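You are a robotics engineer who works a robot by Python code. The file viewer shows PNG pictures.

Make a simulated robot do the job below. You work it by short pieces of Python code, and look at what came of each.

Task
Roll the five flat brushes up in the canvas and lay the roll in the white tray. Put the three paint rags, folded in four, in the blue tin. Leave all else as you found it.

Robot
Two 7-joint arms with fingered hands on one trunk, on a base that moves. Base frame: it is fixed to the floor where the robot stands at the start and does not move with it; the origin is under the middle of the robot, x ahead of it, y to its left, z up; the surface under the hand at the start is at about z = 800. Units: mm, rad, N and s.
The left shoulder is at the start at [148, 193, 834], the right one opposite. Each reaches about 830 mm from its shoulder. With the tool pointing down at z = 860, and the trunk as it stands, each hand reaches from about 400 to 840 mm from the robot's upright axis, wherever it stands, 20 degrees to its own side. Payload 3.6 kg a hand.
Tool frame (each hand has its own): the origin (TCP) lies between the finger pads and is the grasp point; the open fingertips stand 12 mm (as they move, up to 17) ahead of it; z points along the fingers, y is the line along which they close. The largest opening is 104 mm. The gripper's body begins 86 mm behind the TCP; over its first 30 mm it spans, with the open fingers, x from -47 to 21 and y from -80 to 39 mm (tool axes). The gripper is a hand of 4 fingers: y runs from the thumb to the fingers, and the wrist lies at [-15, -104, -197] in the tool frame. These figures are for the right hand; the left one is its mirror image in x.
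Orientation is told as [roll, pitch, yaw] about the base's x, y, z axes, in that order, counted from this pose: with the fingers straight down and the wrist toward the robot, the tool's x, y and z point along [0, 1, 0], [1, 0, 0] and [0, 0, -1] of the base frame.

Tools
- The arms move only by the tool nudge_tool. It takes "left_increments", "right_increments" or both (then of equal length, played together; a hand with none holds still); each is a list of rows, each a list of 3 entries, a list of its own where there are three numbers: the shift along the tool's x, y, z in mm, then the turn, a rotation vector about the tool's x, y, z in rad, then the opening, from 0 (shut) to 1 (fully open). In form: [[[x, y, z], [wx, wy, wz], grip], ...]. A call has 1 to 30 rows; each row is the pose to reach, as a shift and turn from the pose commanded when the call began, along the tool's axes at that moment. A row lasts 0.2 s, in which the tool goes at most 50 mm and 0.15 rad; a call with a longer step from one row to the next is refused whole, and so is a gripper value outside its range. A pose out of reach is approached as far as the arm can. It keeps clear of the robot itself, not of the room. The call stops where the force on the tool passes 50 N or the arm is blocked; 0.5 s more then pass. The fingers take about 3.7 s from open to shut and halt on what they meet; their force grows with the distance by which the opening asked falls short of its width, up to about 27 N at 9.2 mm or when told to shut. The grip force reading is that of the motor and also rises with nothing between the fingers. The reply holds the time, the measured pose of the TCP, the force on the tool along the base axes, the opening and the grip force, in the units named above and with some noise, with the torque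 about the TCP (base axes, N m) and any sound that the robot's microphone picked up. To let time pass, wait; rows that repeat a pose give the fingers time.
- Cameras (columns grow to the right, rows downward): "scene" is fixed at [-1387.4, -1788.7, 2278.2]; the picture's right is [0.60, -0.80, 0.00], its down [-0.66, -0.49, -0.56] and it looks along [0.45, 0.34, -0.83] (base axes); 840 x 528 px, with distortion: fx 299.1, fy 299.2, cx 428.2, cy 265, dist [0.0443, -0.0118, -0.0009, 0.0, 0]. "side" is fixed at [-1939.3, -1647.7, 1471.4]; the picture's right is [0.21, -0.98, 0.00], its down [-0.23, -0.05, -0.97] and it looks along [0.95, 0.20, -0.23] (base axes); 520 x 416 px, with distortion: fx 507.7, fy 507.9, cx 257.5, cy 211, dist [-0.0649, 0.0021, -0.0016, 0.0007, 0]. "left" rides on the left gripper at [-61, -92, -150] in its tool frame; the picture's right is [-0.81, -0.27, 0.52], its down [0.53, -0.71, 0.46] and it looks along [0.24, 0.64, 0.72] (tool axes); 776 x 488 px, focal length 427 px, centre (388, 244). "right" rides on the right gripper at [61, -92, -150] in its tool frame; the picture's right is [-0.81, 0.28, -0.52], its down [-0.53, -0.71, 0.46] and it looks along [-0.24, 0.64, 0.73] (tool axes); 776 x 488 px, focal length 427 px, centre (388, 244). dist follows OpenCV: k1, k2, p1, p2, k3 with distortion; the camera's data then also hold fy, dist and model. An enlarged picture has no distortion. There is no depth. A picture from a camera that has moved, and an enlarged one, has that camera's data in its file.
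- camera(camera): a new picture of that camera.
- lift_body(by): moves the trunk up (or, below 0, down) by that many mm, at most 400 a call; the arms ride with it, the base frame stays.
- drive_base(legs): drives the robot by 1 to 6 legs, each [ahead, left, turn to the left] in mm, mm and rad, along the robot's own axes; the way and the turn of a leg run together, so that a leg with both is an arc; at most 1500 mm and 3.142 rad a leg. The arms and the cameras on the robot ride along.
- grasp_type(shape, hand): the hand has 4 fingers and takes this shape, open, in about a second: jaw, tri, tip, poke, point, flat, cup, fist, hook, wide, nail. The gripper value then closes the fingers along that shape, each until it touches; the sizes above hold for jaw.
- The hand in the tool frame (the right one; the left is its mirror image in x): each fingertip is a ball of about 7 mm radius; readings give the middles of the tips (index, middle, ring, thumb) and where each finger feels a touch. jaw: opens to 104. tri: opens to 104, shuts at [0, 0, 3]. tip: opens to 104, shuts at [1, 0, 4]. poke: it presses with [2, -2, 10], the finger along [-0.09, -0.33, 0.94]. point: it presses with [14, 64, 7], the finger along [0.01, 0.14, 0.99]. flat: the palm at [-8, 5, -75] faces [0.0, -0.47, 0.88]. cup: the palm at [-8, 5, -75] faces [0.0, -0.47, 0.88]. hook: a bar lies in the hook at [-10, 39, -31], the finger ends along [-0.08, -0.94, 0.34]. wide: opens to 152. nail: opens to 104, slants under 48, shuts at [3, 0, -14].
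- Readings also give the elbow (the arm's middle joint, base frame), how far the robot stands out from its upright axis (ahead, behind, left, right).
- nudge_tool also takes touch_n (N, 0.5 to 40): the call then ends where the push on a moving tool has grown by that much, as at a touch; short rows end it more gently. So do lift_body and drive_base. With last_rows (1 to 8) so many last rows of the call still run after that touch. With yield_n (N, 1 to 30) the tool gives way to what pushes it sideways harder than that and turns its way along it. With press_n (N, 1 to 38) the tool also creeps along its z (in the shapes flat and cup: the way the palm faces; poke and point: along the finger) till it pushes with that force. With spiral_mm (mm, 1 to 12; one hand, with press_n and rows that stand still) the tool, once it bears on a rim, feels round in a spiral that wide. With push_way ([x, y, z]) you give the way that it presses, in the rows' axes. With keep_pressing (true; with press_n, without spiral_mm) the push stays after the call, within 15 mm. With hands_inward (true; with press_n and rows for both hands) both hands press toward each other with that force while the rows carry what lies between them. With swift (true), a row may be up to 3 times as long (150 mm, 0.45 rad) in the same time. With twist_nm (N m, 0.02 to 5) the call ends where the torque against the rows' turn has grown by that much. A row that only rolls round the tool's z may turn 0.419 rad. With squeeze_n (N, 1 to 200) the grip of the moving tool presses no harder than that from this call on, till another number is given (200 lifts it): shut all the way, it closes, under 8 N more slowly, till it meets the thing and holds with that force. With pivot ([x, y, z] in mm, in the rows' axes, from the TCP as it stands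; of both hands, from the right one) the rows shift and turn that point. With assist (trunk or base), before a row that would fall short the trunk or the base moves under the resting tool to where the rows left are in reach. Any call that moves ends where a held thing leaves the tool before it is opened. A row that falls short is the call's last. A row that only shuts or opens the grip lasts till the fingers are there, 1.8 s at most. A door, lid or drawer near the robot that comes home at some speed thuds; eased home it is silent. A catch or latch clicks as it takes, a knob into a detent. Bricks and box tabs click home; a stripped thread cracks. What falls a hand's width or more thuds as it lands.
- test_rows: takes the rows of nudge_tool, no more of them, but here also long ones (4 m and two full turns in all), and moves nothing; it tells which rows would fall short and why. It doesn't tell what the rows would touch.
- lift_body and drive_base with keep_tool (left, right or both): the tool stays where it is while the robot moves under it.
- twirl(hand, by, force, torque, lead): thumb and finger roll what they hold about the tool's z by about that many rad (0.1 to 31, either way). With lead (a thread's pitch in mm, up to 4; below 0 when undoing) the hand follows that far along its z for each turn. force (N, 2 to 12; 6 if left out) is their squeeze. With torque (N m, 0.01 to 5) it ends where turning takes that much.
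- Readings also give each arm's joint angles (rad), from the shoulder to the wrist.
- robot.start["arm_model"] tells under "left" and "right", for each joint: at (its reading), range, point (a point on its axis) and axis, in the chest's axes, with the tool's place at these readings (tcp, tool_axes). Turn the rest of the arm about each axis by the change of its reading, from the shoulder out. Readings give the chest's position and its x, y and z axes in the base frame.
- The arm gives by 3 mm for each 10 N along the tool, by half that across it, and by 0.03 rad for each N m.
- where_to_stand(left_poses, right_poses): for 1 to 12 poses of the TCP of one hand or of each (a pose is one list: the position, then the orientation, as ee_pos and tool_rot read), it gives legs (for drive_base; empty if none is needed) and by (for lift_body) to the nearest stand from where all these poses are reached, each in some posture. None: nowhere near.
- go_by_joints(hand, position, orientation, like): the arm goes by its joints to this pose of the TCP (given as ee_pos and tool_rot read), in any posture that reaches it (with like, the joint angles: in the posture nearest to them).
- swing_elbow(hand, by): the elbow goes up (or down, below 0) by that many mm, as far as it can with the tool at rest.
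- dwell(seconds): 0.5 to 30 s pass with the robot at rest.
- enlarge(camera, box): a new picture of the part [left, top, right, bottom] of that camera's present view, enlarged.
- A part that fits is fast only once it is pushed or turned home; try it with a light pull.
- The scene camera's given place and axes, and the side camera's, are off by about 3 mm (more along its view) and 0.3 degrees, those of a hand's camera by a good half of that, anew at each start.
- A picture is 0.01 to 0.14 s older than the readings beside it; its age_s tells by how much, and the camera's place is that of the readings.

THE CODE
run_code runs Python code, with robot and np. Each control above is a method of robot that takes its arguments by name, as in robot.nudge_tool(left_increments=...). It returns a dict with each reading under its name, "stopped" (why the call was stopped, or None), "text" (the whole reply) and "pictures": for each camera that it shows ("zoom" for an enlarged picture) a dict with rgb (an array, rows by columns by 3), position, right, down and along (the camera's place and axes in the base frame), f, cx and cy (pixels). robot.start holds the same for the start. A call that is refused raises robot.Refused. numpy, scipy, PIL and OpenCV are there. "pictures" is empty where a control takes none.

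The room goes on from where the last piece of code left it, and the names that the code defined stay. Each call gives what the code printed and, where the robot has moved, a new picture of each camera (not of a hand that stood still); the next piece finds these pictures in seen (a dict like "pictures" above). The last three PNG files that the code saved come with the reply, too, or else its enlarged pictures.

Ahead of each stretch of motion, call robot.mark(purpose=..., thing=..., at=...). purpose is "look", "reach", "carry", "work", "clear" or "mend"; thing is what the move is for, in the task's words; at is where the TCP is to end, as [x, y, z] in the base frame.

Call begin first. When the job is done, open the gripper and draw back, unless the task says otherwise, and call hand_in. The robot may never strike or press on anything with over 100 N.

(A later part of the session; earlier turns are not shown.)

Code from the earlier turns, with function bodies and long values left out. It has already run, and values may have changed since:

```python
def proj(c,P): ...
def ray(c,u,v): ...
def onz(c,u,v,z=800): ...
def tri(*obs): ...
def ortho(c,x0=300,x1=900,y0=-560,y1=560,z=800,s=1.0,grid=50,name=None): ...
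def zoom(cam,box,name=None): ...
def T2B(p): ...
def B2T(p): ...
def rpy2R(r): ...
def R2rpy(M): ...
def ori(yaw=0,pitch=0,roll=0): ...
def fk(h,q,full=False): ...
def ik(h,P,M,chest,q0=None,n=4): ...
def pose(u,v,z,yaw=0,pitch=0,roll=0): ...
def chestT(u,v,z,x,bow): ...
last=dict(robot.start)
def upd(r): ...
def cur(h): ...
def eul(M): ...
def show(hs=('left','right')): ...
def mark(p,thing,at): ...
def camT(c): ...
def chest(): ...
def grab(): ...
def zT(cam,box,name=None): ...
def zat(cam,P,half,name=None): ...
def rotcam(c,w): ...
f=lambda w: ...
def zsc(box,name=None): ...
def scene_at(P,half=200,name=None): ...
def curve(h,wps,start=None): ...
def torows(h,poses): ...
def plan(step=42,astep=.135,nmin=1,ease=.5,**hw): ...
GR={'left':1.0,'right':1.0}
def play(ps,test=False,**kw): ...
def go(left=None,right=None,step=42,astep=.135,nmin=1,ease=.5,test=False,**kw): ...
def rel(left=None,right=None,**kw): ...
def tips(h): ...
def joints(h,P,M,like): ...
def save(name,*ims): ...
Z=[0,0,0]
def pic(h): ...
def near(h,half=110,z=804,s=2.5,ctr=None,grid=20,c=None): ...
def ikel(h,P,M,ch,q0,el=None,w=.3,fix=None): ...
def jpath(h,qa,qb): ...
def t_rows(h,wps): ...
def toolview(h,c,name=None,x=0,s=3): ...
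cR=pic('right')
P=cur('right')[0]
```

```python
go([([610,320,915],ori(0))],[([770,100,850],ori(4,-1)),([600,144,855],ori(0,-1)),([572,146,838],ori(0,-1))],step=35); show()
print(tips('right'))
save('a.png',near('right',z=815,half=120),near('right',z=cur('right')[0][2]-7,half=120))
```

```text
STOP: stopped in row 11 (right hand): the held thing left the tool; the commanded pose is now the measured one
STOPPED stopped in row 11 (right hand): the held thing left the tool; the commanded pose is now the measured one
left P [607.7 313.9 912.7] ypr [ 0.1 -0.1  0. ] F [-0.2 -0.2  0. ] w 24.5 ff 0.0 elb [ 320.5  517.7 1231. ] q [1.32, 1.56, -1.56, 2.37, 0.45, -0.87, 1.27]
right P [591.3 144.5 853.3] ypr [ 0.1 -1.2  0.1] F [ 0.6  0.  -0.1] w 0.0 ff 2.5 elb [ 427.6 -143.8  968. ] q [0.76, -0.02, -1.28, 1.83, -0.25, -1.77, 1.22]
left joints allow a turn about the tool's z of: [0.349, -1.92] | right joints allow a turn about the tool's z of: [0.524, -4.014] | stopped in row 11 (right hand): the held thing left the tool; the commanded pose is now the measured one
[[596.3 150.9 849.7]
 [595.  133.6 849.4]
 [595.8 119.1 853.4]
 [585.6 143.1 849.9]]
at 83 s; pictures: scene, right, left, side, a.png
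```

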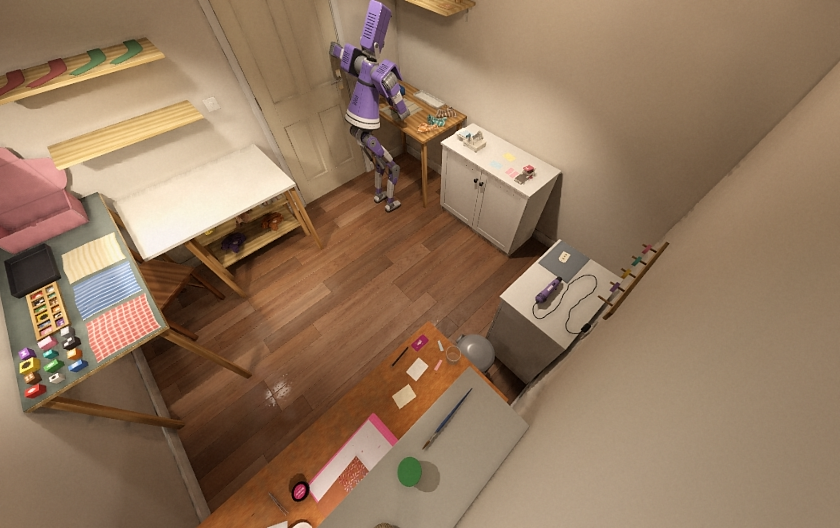

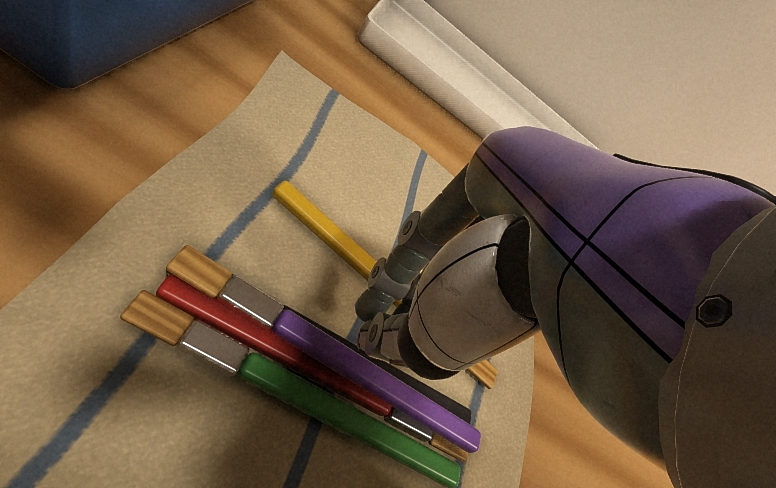

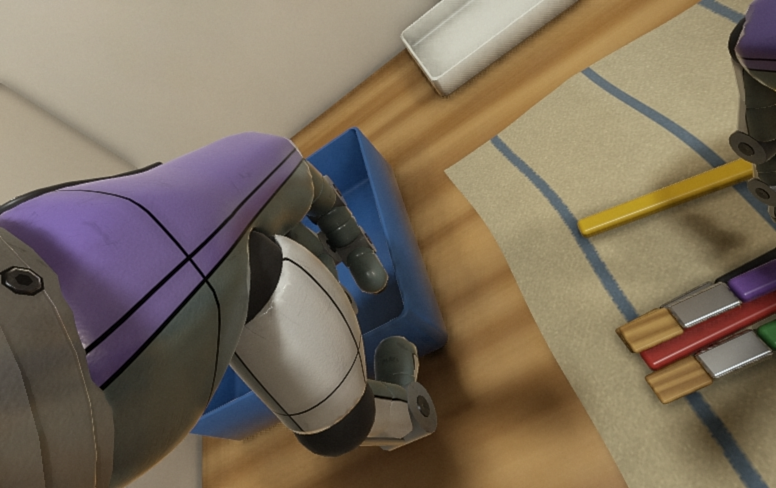

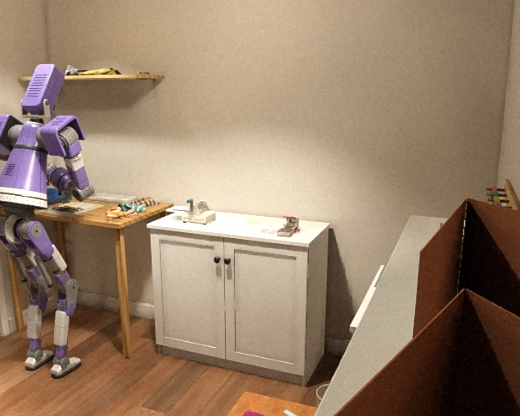

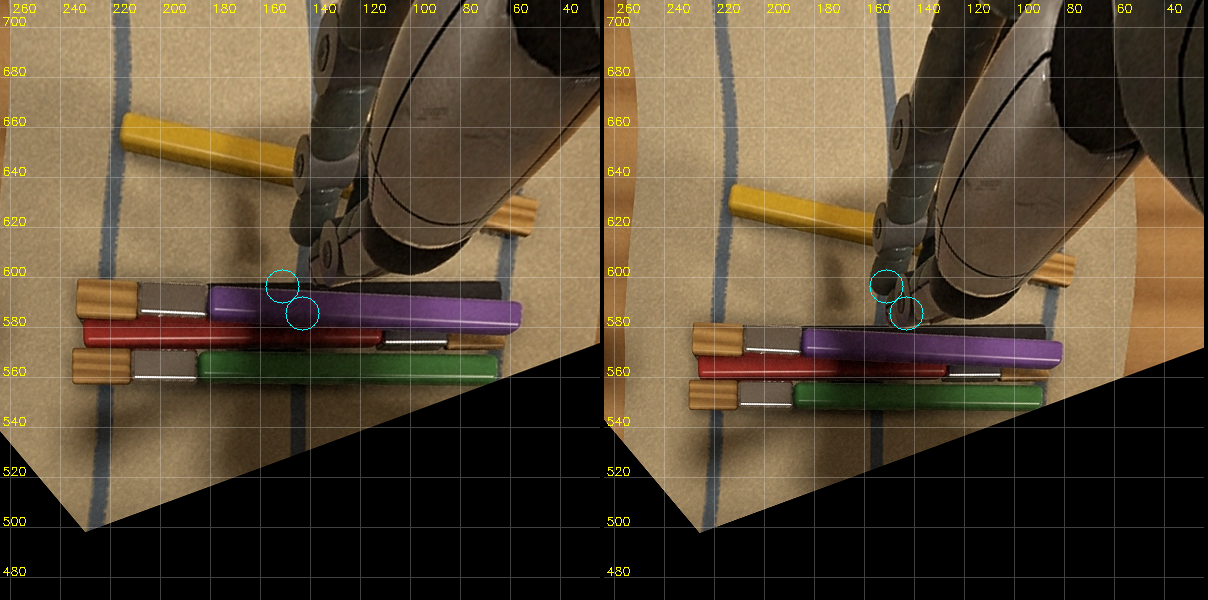

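```python
cR=pic('right'); cL=pic('left')
e=tri((cR,281,188),(cL,582,228)); print(e, onz(cR,281,188,806), onz(cR,372,268,806),onz(cR,492,378,806),onz(cL,745,170,806))
mark('mend','flat brushes',[652,132,797])
upd(robot.grasp_type(shape='nail',hand='right')); GR['right']=1.0
go(right=[([640,134,850],ori(-9),.3),([653,130,822],ori(-11),.22)],nmin=12); show(['right'])
save('a.png',near('right',z=806,half=120)); print(tips('right')[[0,3]])
```

```text
(array([662.6, 214. , 809.8]), [np.float64(0.9538601817153323), np.float64(0.9538601817151858)]) [666.8 213.4 806. ] [652.7 143.6 806. ] [629.9  44.6 806. ] [643.7 128.4 806. ]
right P [653.4 129.6 821.9] ypr [-11.1  -0.3  -0. ] F [0.3 0.3 0. ] w 22.5 ff 0.1 elb [ 465.7 -140.9  990.1] q [0.9, -0.03, -1.27, 1.58, -0.13, -1.7, 1.42]
right joints allow a turn about the tool's z of: [0.698, -3.142]
[[670.7 130.1 836. ]
 [634.2 135.1 836.4]]
at 87 s; pictures: scene, right, side, a.png
```

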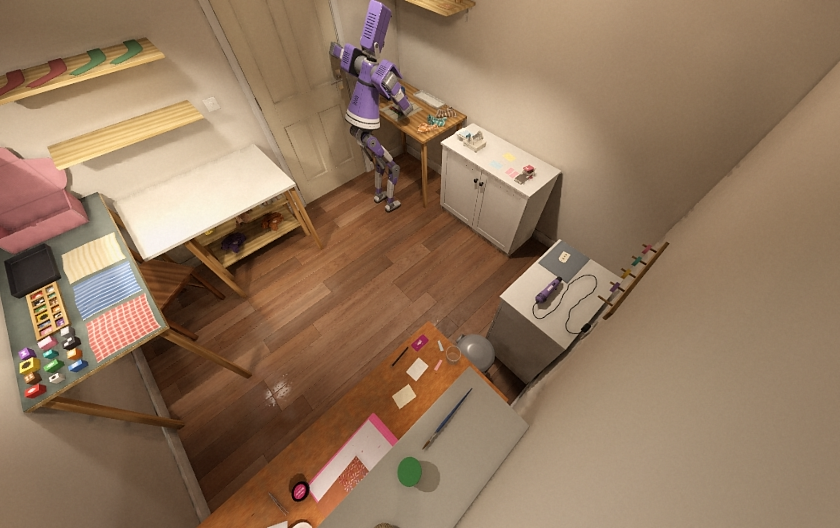

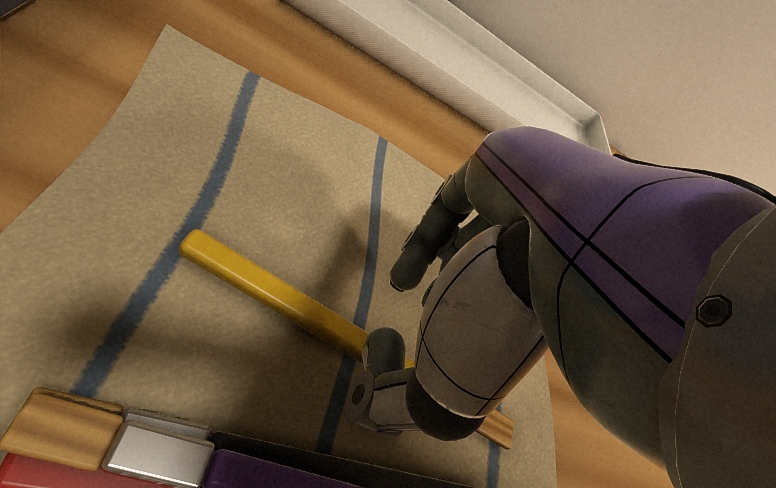

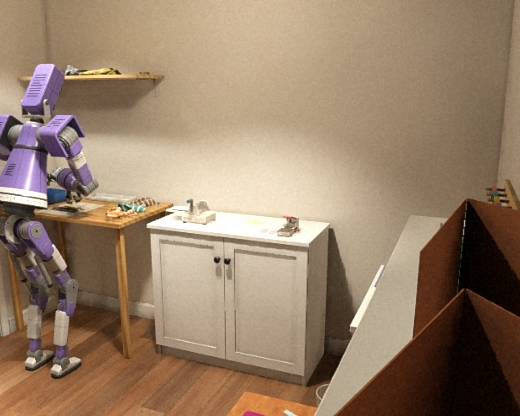

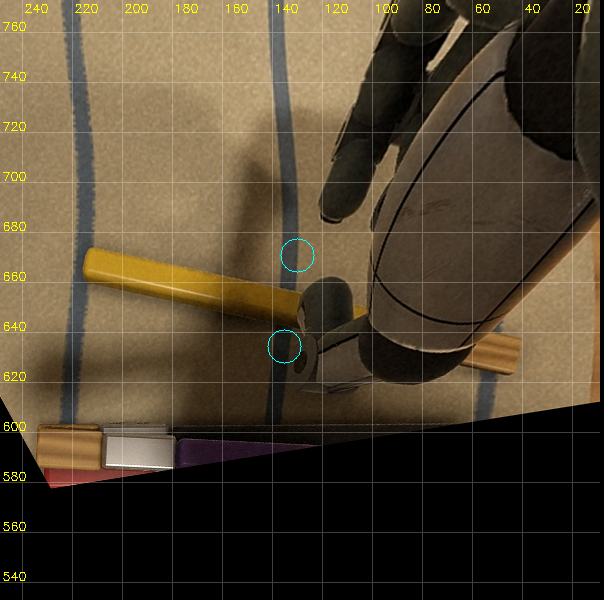

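```python
go(right=[([653.5,129.6,800],ori(-11.5))],step=12)
r=go(right=[([653.5,129.6,794.3],ori(-11.5))],step=4,touch_n=1.5); show(['right'])
rel(right=[(Z,0)]*2,squeeze_n=5); show(['right']); print(tips('right')[[0,3]])
mark('carry','flat brushes',[570,142,813])
go(right=[(cur('right')[0]+[0,0,28],None)],step=8); show(['right'])
```

```text
right P [653.5 129.6 795. ] ypr [-11.5   0.   -0.4] F [-0.   0.2 -0.2] w 24.2 ff 0.1 elb [ 465.7 -140.9  990. ] q [0.9, -0.03, -1.32, 1.49, -0.11, -1.63, 1.48]
right joints allow a turn about the tool's z of: [0.698, -2.967]
right P [653.4 129.6 795. ] ypr [-11.5   0.   -0.4] F [ 0.   0.  -0.1] w 7.8 ff 5.1 elb [ 465.7 -140.9  990. ] q [0.9, -0.03, -1.32, 1.49, -0.11, -1.63, 1.48]
left_mean force: [0.03, -0.14, -0.02] | right_mean force: [0.11, 0.01, 0.23] | right_touch: [[2.9, 5.4, -12.0], -, -, [2.9, -7.9, -13.6]] | right joints allow a turn about the tool's z of: [0.698, -2.967]
[[664.1 131.3 808.8]
 [640.7 134.9 809.4]]
right P [653.7 129.  822.7] ypr [-11.5   0.   -0.4] F [ 0.1  0.2 -0.4] w 7.7 ff 5.2 elb [ 470.8 -141.   994. ] q [0.92, -0.03, -1.29, 1.57, -0.1, -1.71, 1.45]
right_touch: [[3.3, 5.3, -12.3], -, -, [2.6, -6.4, -14.2]] | right joints allow a turn about the tool's z of: [0.698, -3.142]
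at 92 s; pictures: scene, right, side
```

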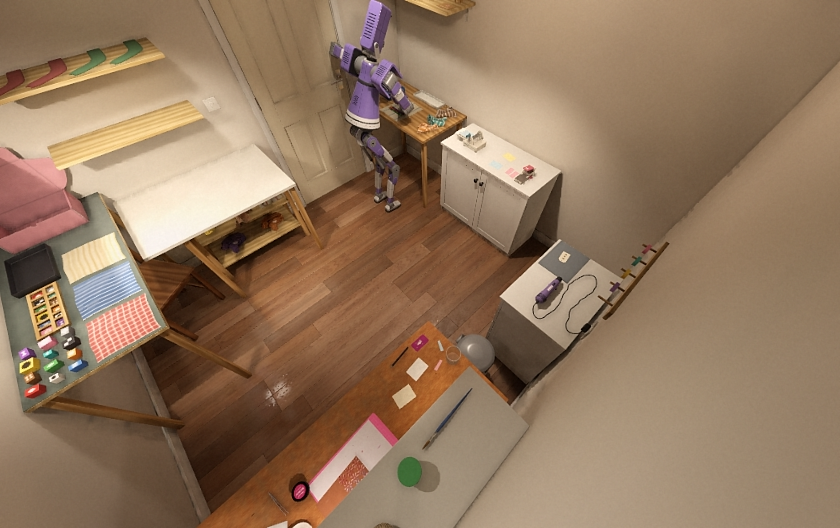

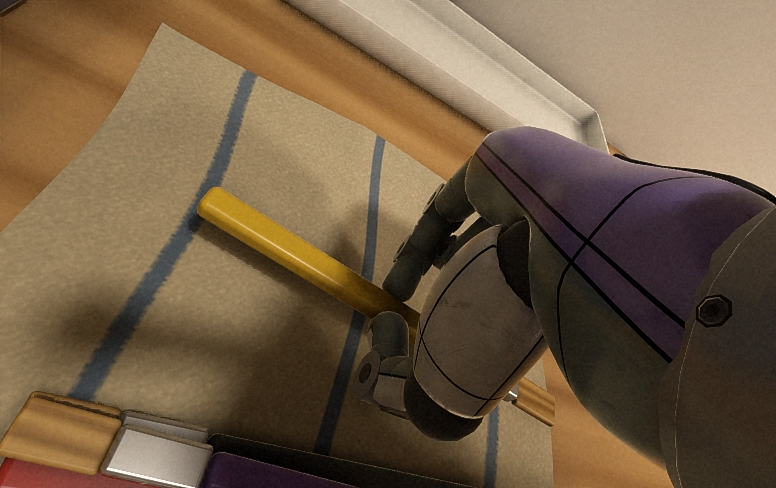

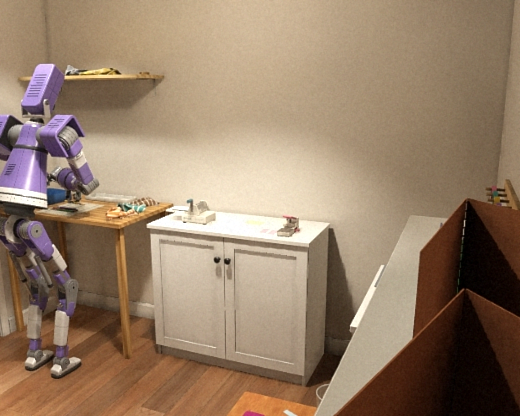

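```python
go(right=[([610,140,828],ori(-6)),([571,147,822],ori(-1.5)),([571,147,813.5],ori(-1.5))],step=22); show(['right'])
mark('clear','flat brushes',[520,70,880])
rel(right=[(Z,.22)])
go(right=[([571,147,840],ori(-1)),([535,70,880],ori(5))]); show()
save('a.png',near('right',z=815,half=130,ctr=[560,146]),near('left',z=815,half=130,ctr=[560,146]))
zat('side',[570,146,815],100,'b.png'); None
```

```text
right P [570.8 147.2 813.8] ypr [-1.6 -0.1  0.1] F [-0.1  0.3  0. ] w 7.7 ff 4.4 elb [ 443.4 -152.1  975. ] q [0.83, 0.01, -1.44, 1.75, -0.16, -1.74, 1.44]
right_touch: [[3.1, 5.2, -12.8], -, -, [3.4, -6.2, -14.7]] | right joints allow a turn about the tool's z of: [0.698, -3.665]
left P [607.6 314.  912.5] ypr [0.1 0.  0. ] F [ 0.  -0.2 -0.1] w 24.5 ff 0.1 elb [ 320.5  517.7 1231. ] q [1.32, 1.56, -1.56, 2.37, 0.45, -0.87, 1.27]
right P [535.2  70.  880.3] ypr [5.  0.1 0.1] F [0.1 0.7 0. ] w 22.0 ff 0.1 elb [ 450.9 -226.9  982. ] q [0.86, 0.25, -1.44, 2.24, -0.09, -1.92, 1.34]
right joints allow a turn about the tool's z of: [0.349, -4.887]
at 96 s; pictures: scene, right, side, a.png, b.png
```

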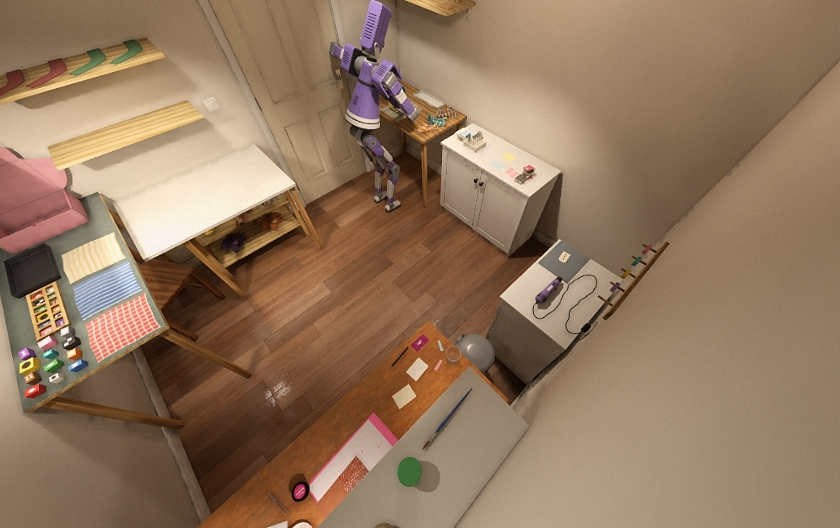

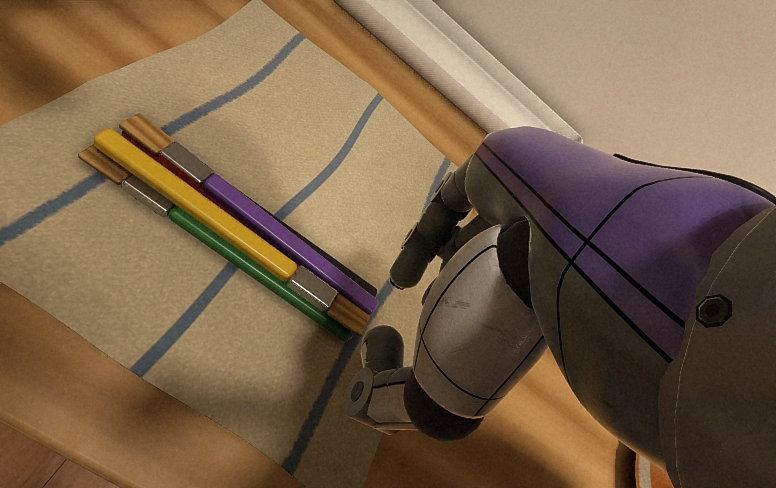

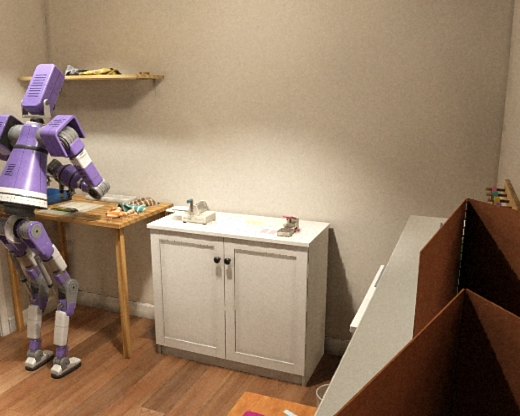

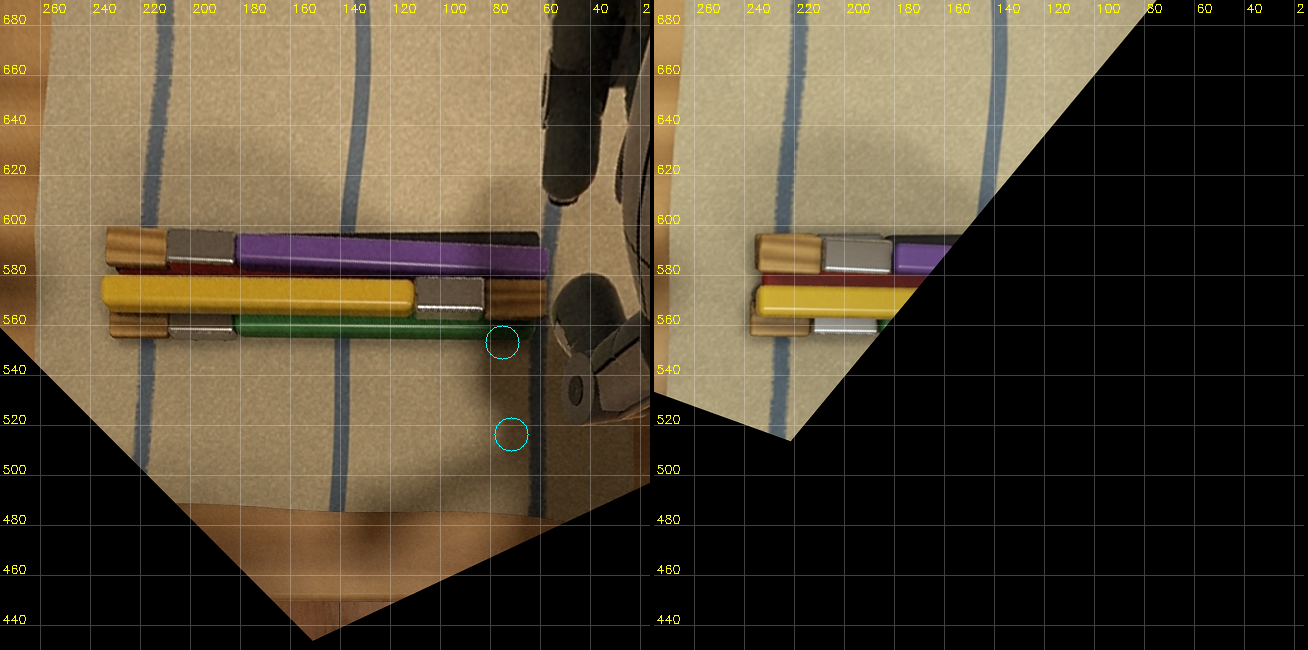

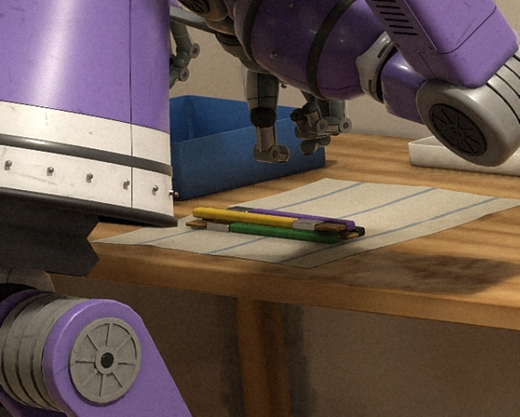

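```python
mark('reach','canvas',[500,146,830])
upd(robot.drive_base(legs=[[-85,0,0]],keep_tool='both')); ch=chest(); print(ch[0])
upd(robot.grasp_type(shape='jaw',hand='left')); upd(robot.grasp_type(shape='jaw',hand='right')); GR.update(left=1.,right=1.)
show()
wl=[([540,255,875],ori(0,0,-4),.42),([503,232,835],ori(0,0,-4),.36)]
wr=[([515,60,860],ori(0,0,4),.42),([503,60,835],ori(0,0,4),.36)]
print(ori(0,0,4)[:,2])
r=go(wl,wr,test=True,nmin=10)
```

```text
[ 193.4   13.4 1256.2]
left P [610.6 313.1 912.8] ypr [0. 0. 0.] F [-0.  -0.5  0. ] w 103.0 ff 0.0 elb [ 296.5  504.2 1203. ] q [1.39, 1.35, -1.48, 2.11, 0.65, -0.88, 1.09]
right P [537.8  69.3 879.7] ypr [4.9 0.2 0. ] F [ 0.2  0.1 -0.3] w 96.5 ff 0.0 elb [ 397.9 -231.5 1003. ] q [0.96, 0.26, -1.29, 2.05, 0.07, -1.75, 1.25]
[ 0.   0.1 -1. ]
10 rows: every row is in reach
left fingertips at the last pose, as now bent (base frame): [[592.0, 122.0, 832.0], [597.0, 138.0, 830.0], [600.0, 154.0, 833.0], [478.0, 149.0, 833.0]]
right fingertips at the last pose, as now bent (base frame): [[564.0, -35.0, 834.0], [562.0, -52.0, 830.0], [559.0, -68.0, 833.0], [448.0, -20.0, 833.0]]
at 102 s; pictures: scene, right, left, side
```

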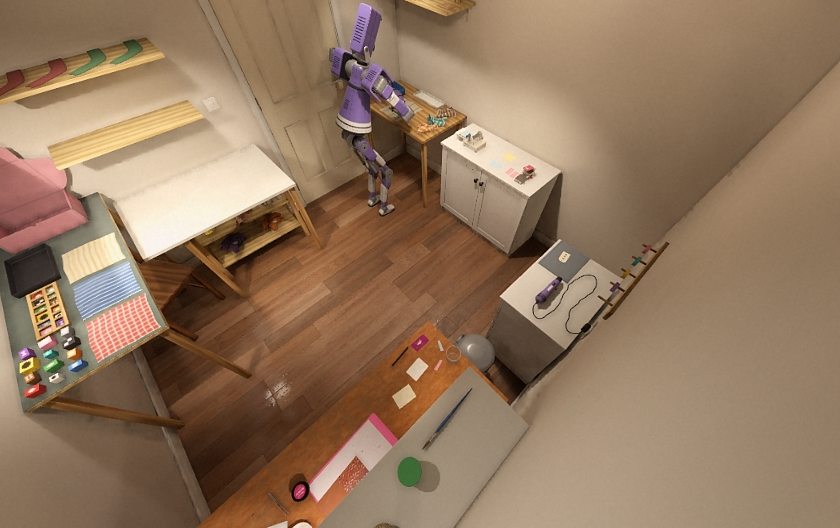

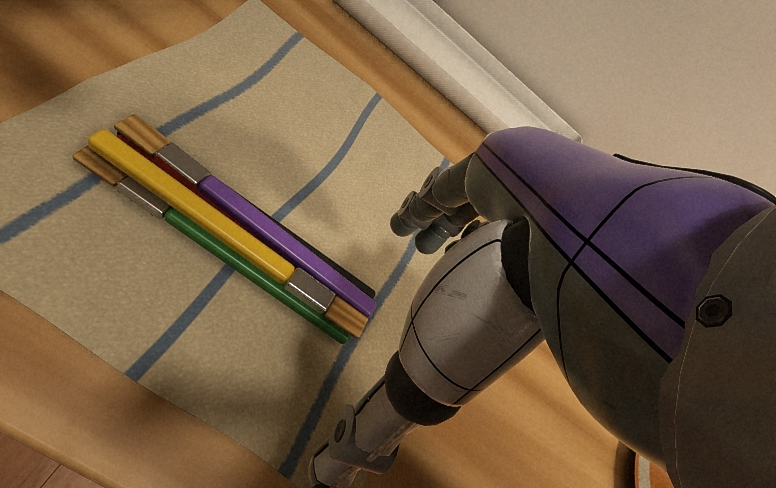

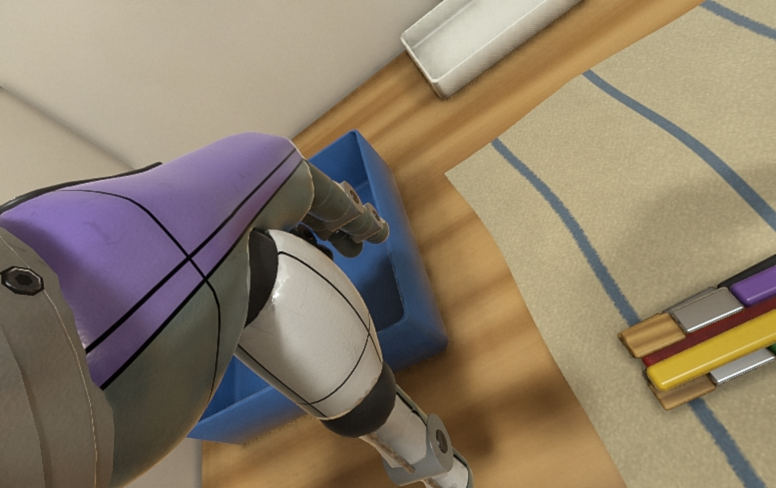

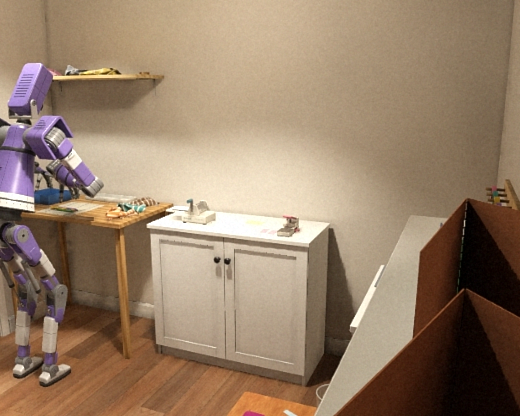

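```python
wl=[([545,255,870],ori(0),.32),([510,230,828],ori(0),.26)]
wr=[([520,62,855],ori(0),.32),([507,62,828],ori(0),.26)]
r=go(wl,wr,nmin=14); show()
print(tips('left'),tips('right'))
save('a.png',near('left',z=802,half=100),near('right',z=802,half=100))
```

```text
left P [510.1 230.3 828.2] ypr [-0.  -0.1  0.1] F [ 0.  -0.6  0.5] w 27.7 ff 0.1 elb [ 301.7  486.9 1145. ] q [1.06, 1.21, -1.57, 2.3, 0.07, -1.1, 1.54]
right P [506.9  62.7 828.2] ypr [0.1 0.2 0.1] F [ 0.3 -0.3 -0.1] w 27.4 ff 0.1 elb [ 364.2 -236.6  982. ] q [0.84, 0.28, -1.36, 2.01, -0.09, -1.71, 1.36]
left joints allow a turn about the tool's z of: [0.698, -1.571] | right joints allow a turn about the tool's z of: [0.873, -4.712]
[[531.1 225.1 824.3]
 [531.  241.2 824.2]
 [530.5 257.6 828.7]
 [488.8 231.1 825.3]] [[528.8  68.3 824.2]
 [527.8  52.5 824.9]
 [529.5  35.9 828.1]
 [486.2  62.5 825.2]]
at 107 s; pictures: scene, right, left, side, a.png
```

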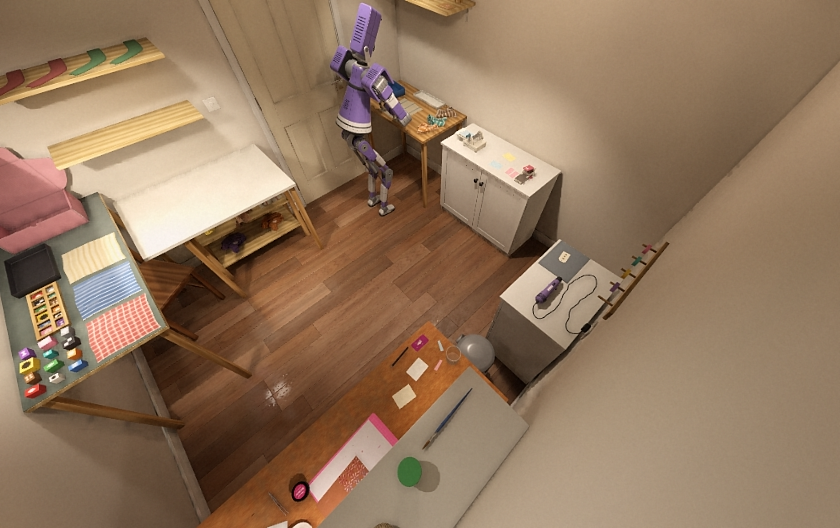

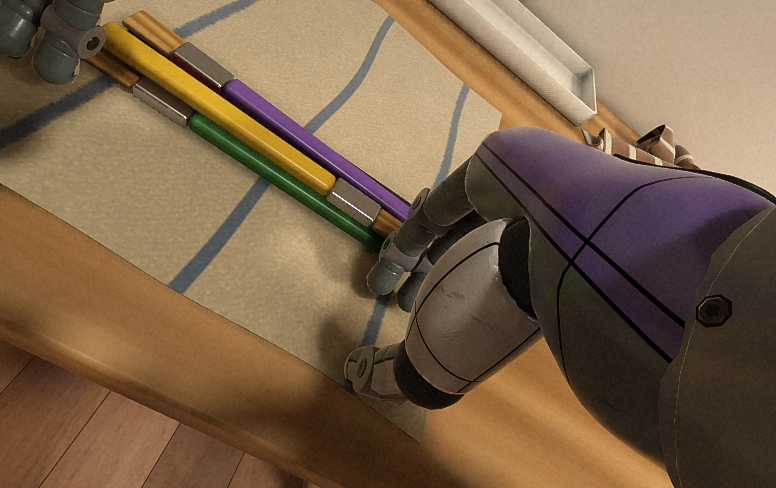

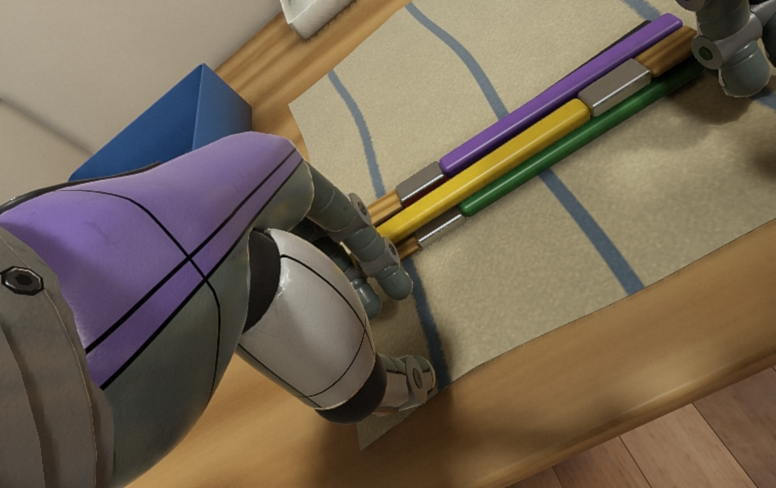

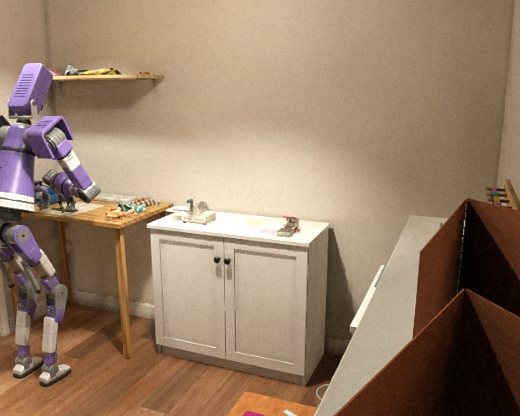

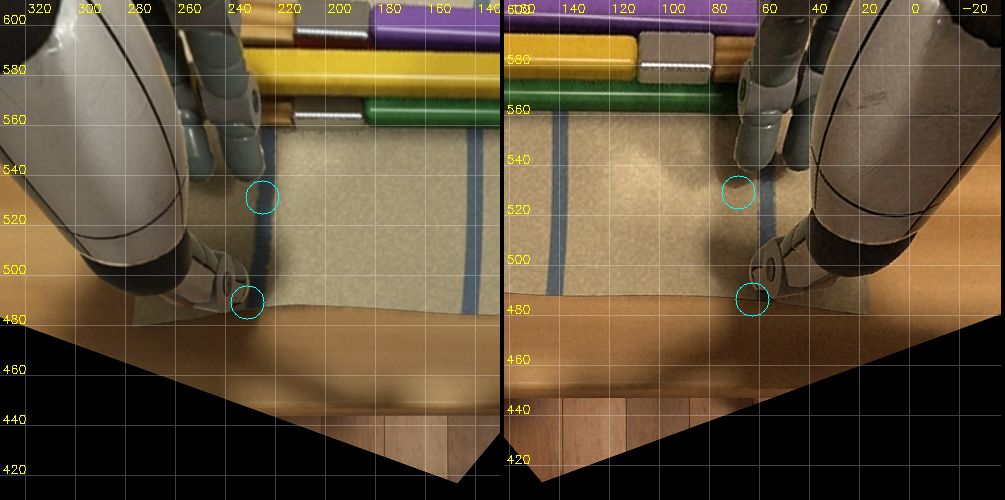

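```python
mark('work','canvas',[510,146,812])
go([([510,230,814.5],ori(0,-1))],[([509,62,813.5],ori(0,-1))],step=8)
rel([(Z,.26)]*3,[(Z,.26)]*3,press_n=3); show()
rel([(Z,0)]*2,[(Z,0)]*2,press_n=3,squeeze_n=12); show()
print(tips('left'),tips('right'))
zat('left',cur('left')[0]+[0,-20,0],55,'a.png'); zat('right',cur('right')[0]+[0,20,0],55,'b.png'); zat('side',[540,146,815],100,'c.png'); None
```

```text
left P [509.7 229.3 812.2] ypr [-0.  -0.7  0. ] F [-0.1  0.2  2.9] w 28.0 ff 0.0 elb [ 305.4  483.5 1139. ] q [1.06, 1.18, -1.62, 2.25, 0.01, -1.07, 1.58]
right P [509.6  61.8 812.4] ypr [ 0.1 -1.2  0. ] F [-0.2  0.7  4.8] w 28.6 ff 0.0 elb [ 361.7 -239.1  981. ] q [0.84, 0.28, -1.4, 1.97, -0.12, -1.66, 1.39]
left_mean force: [-0.23, 0.13, 1.6] | left_touch: [-, -, -, [-2.6, -24.3, 11.6]] | right_mean force: [-0.03, 0.04, 2.94] | right_touch: [-, -, -, [3.8, -24.7, 12.2]] | left joints allow a turn about the tool's z of: [0.873, -1.745] | right joints allow a turn about the tool's z of: [0.873, -4.712]
left P [509.8 229.6 812.7] ypr [-0.  -0.8 -0. ] F [-0.8 -1.5  2.8] w 0.0 ff 12.4 elb [ 305.4  483.5 1139. ] q [1.06, 1.18, -1.62, 2.25, 0.01, -1.07, 1.58]
right P [509.4  61.5 812.7] ypr [ 0.1 -1.3 -0.1] F [0.  0.4 2.1] w 0.0 ff 11.6 elb [ 361.7 -239.1  981. ] q [0.84, 0.28, -1.4, 1.97, -0.13, -1.66, 1.39]
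left_mean force: [-1.0, -1.06, 2.58] | right_mean force: [0.05, 0.64, 1.58] | left joints allow a turn about the tool's z of: [0.873, -1.745] | right joints allow a turn about the tool's z of: [0.873, -4.712]
[[509.8 222.5 809.5]
 [508.8 241.4 808.2]
 [509.5 255.9 813.2]
 [505.4 230.5 808.9]] [[513.7  65.5 808.6]
 [510.   50.4 809.1]
 [509.2  33.9 812.9]
 [506.1  60.4 809.2]]
at 111 s; pictures: scene, right, left, side, a.png, b.png, c.png
```

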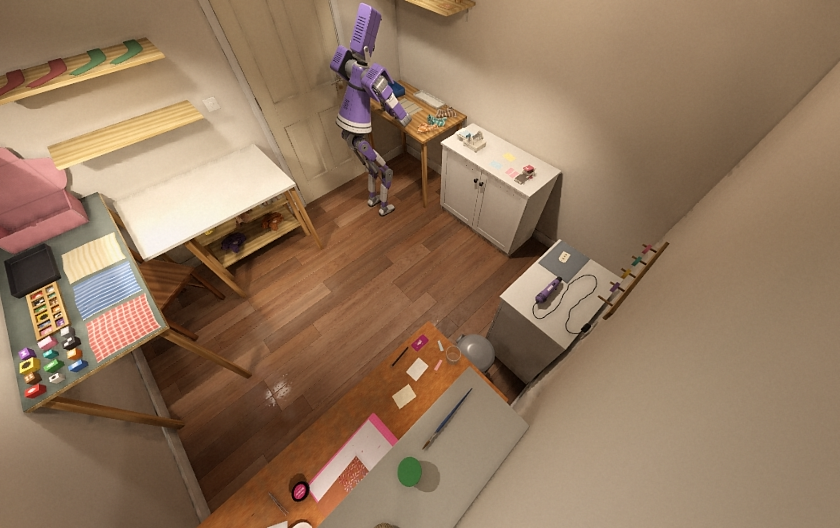

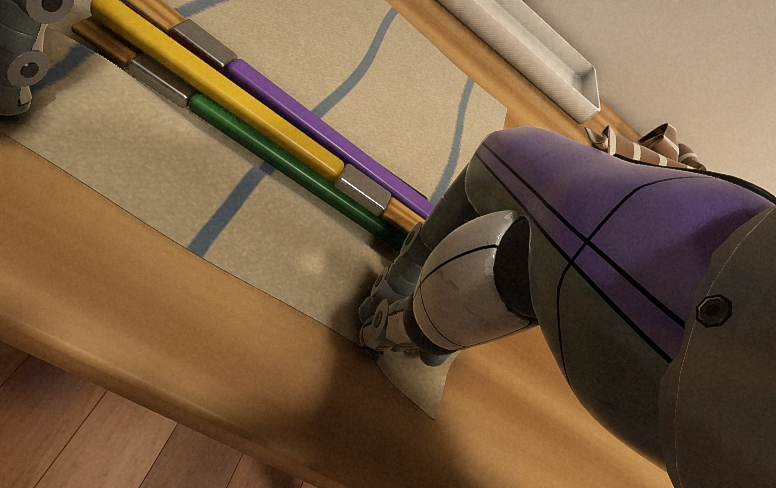

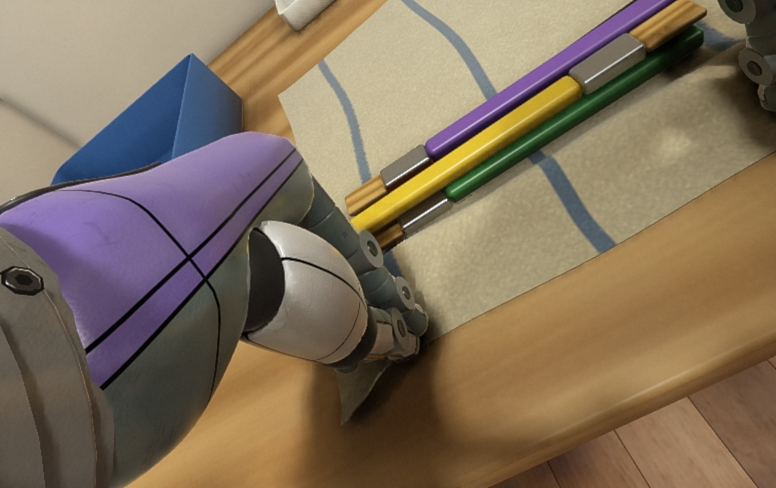

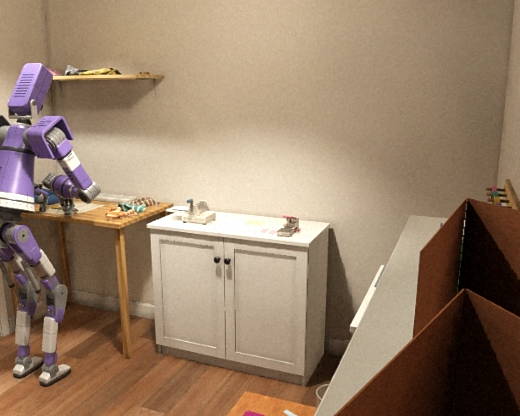

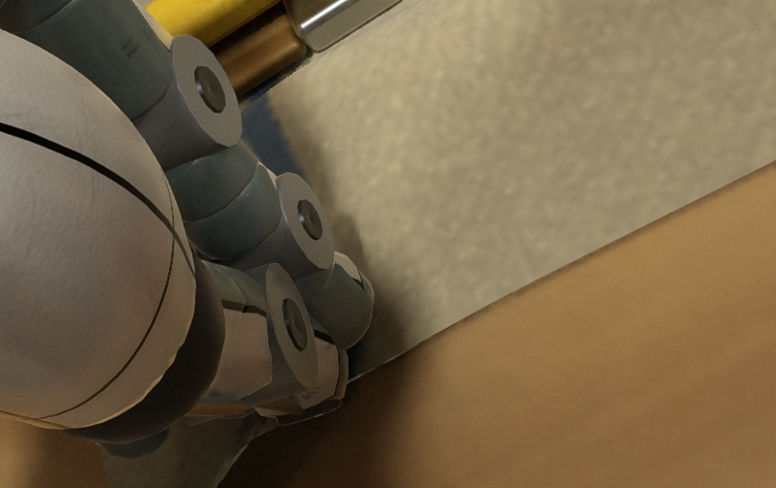

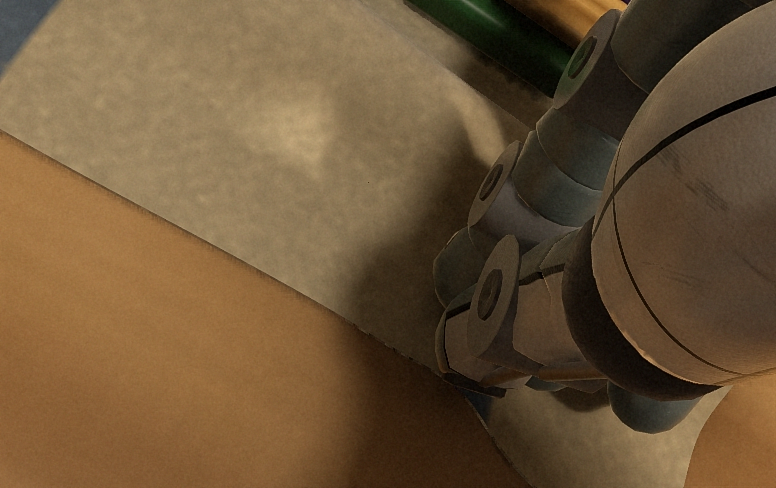

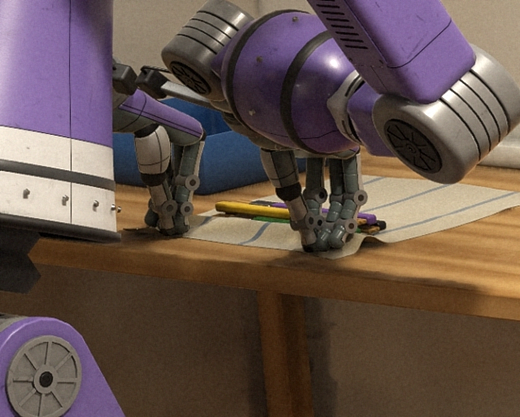

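```python
go([([512,229.6,830],ori(0,0))],[([512,61.5,830],ori(0,0))],step=8); show()
zat('side',[540,146,815],100,'c.png'); None
```

```text
left P [512.4 229.4 829. ] ypr [0.1 0.  0.1] F [-0.2 -0.3 -0.1] w 0.0 ff 3.1 elb [ 305.8  486.6 1146. ] q [1.09, 1.2, -1.6, 2.3, 0.08, -1.1, 1.54]
right P [512.3  61.2 828.7] ypr [-0.4 -0.2  0.1] F [ 0.2  0.  -0.3] w 0.0 ff 2.1 elb [ 366.4 -237.2  983. ] q [0.85, 0.28, -1.36, 2.0, -0.09, -1.71, 1.37]
left joints allow a turn about the tool's z of: [0.698, -1.571] | right joints allow a turn about the tool's z of: [0.873, -4.538]
at 114 s; pictures: scene, right, left, side, c.png
```

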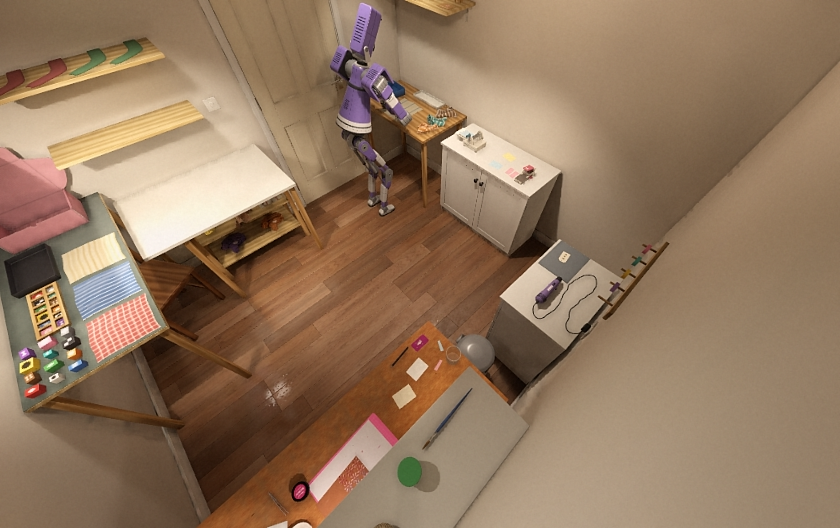

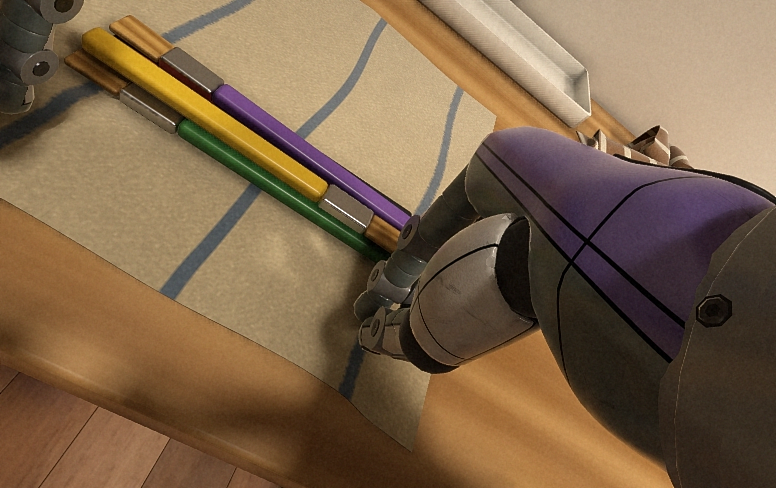

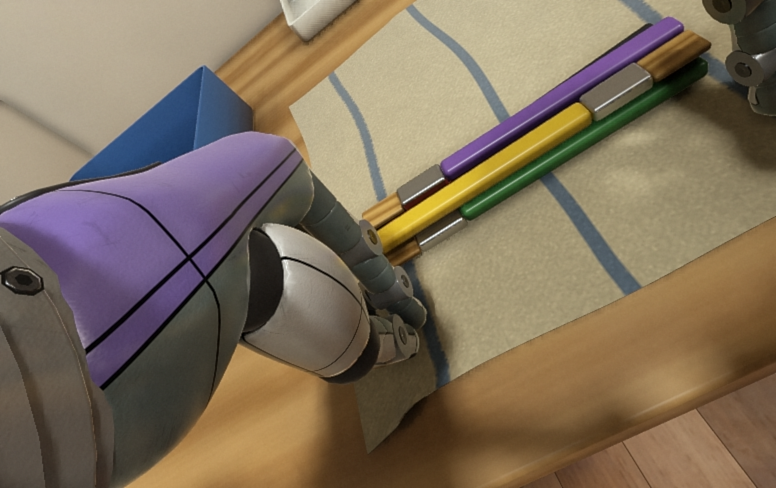

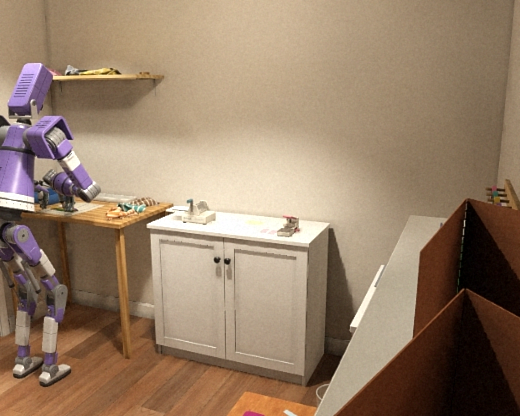

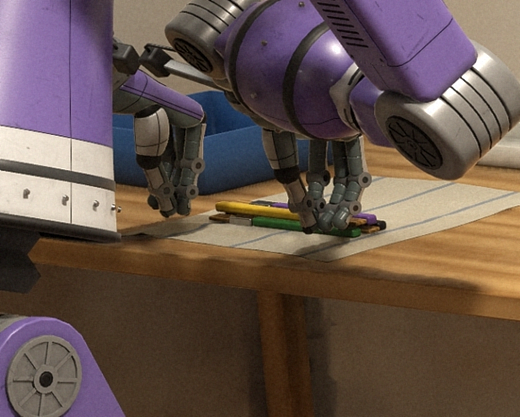

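```python
zoom('left',[330,340,530,466],'a.png'); zoom('side',[95,190,160,225],'b.png'); 
save('c.png',near('left',z=802,half=100),near('right',z=802,half=100))
```

```text
at 114 s; pictures: a.png, b.png, c.png
```

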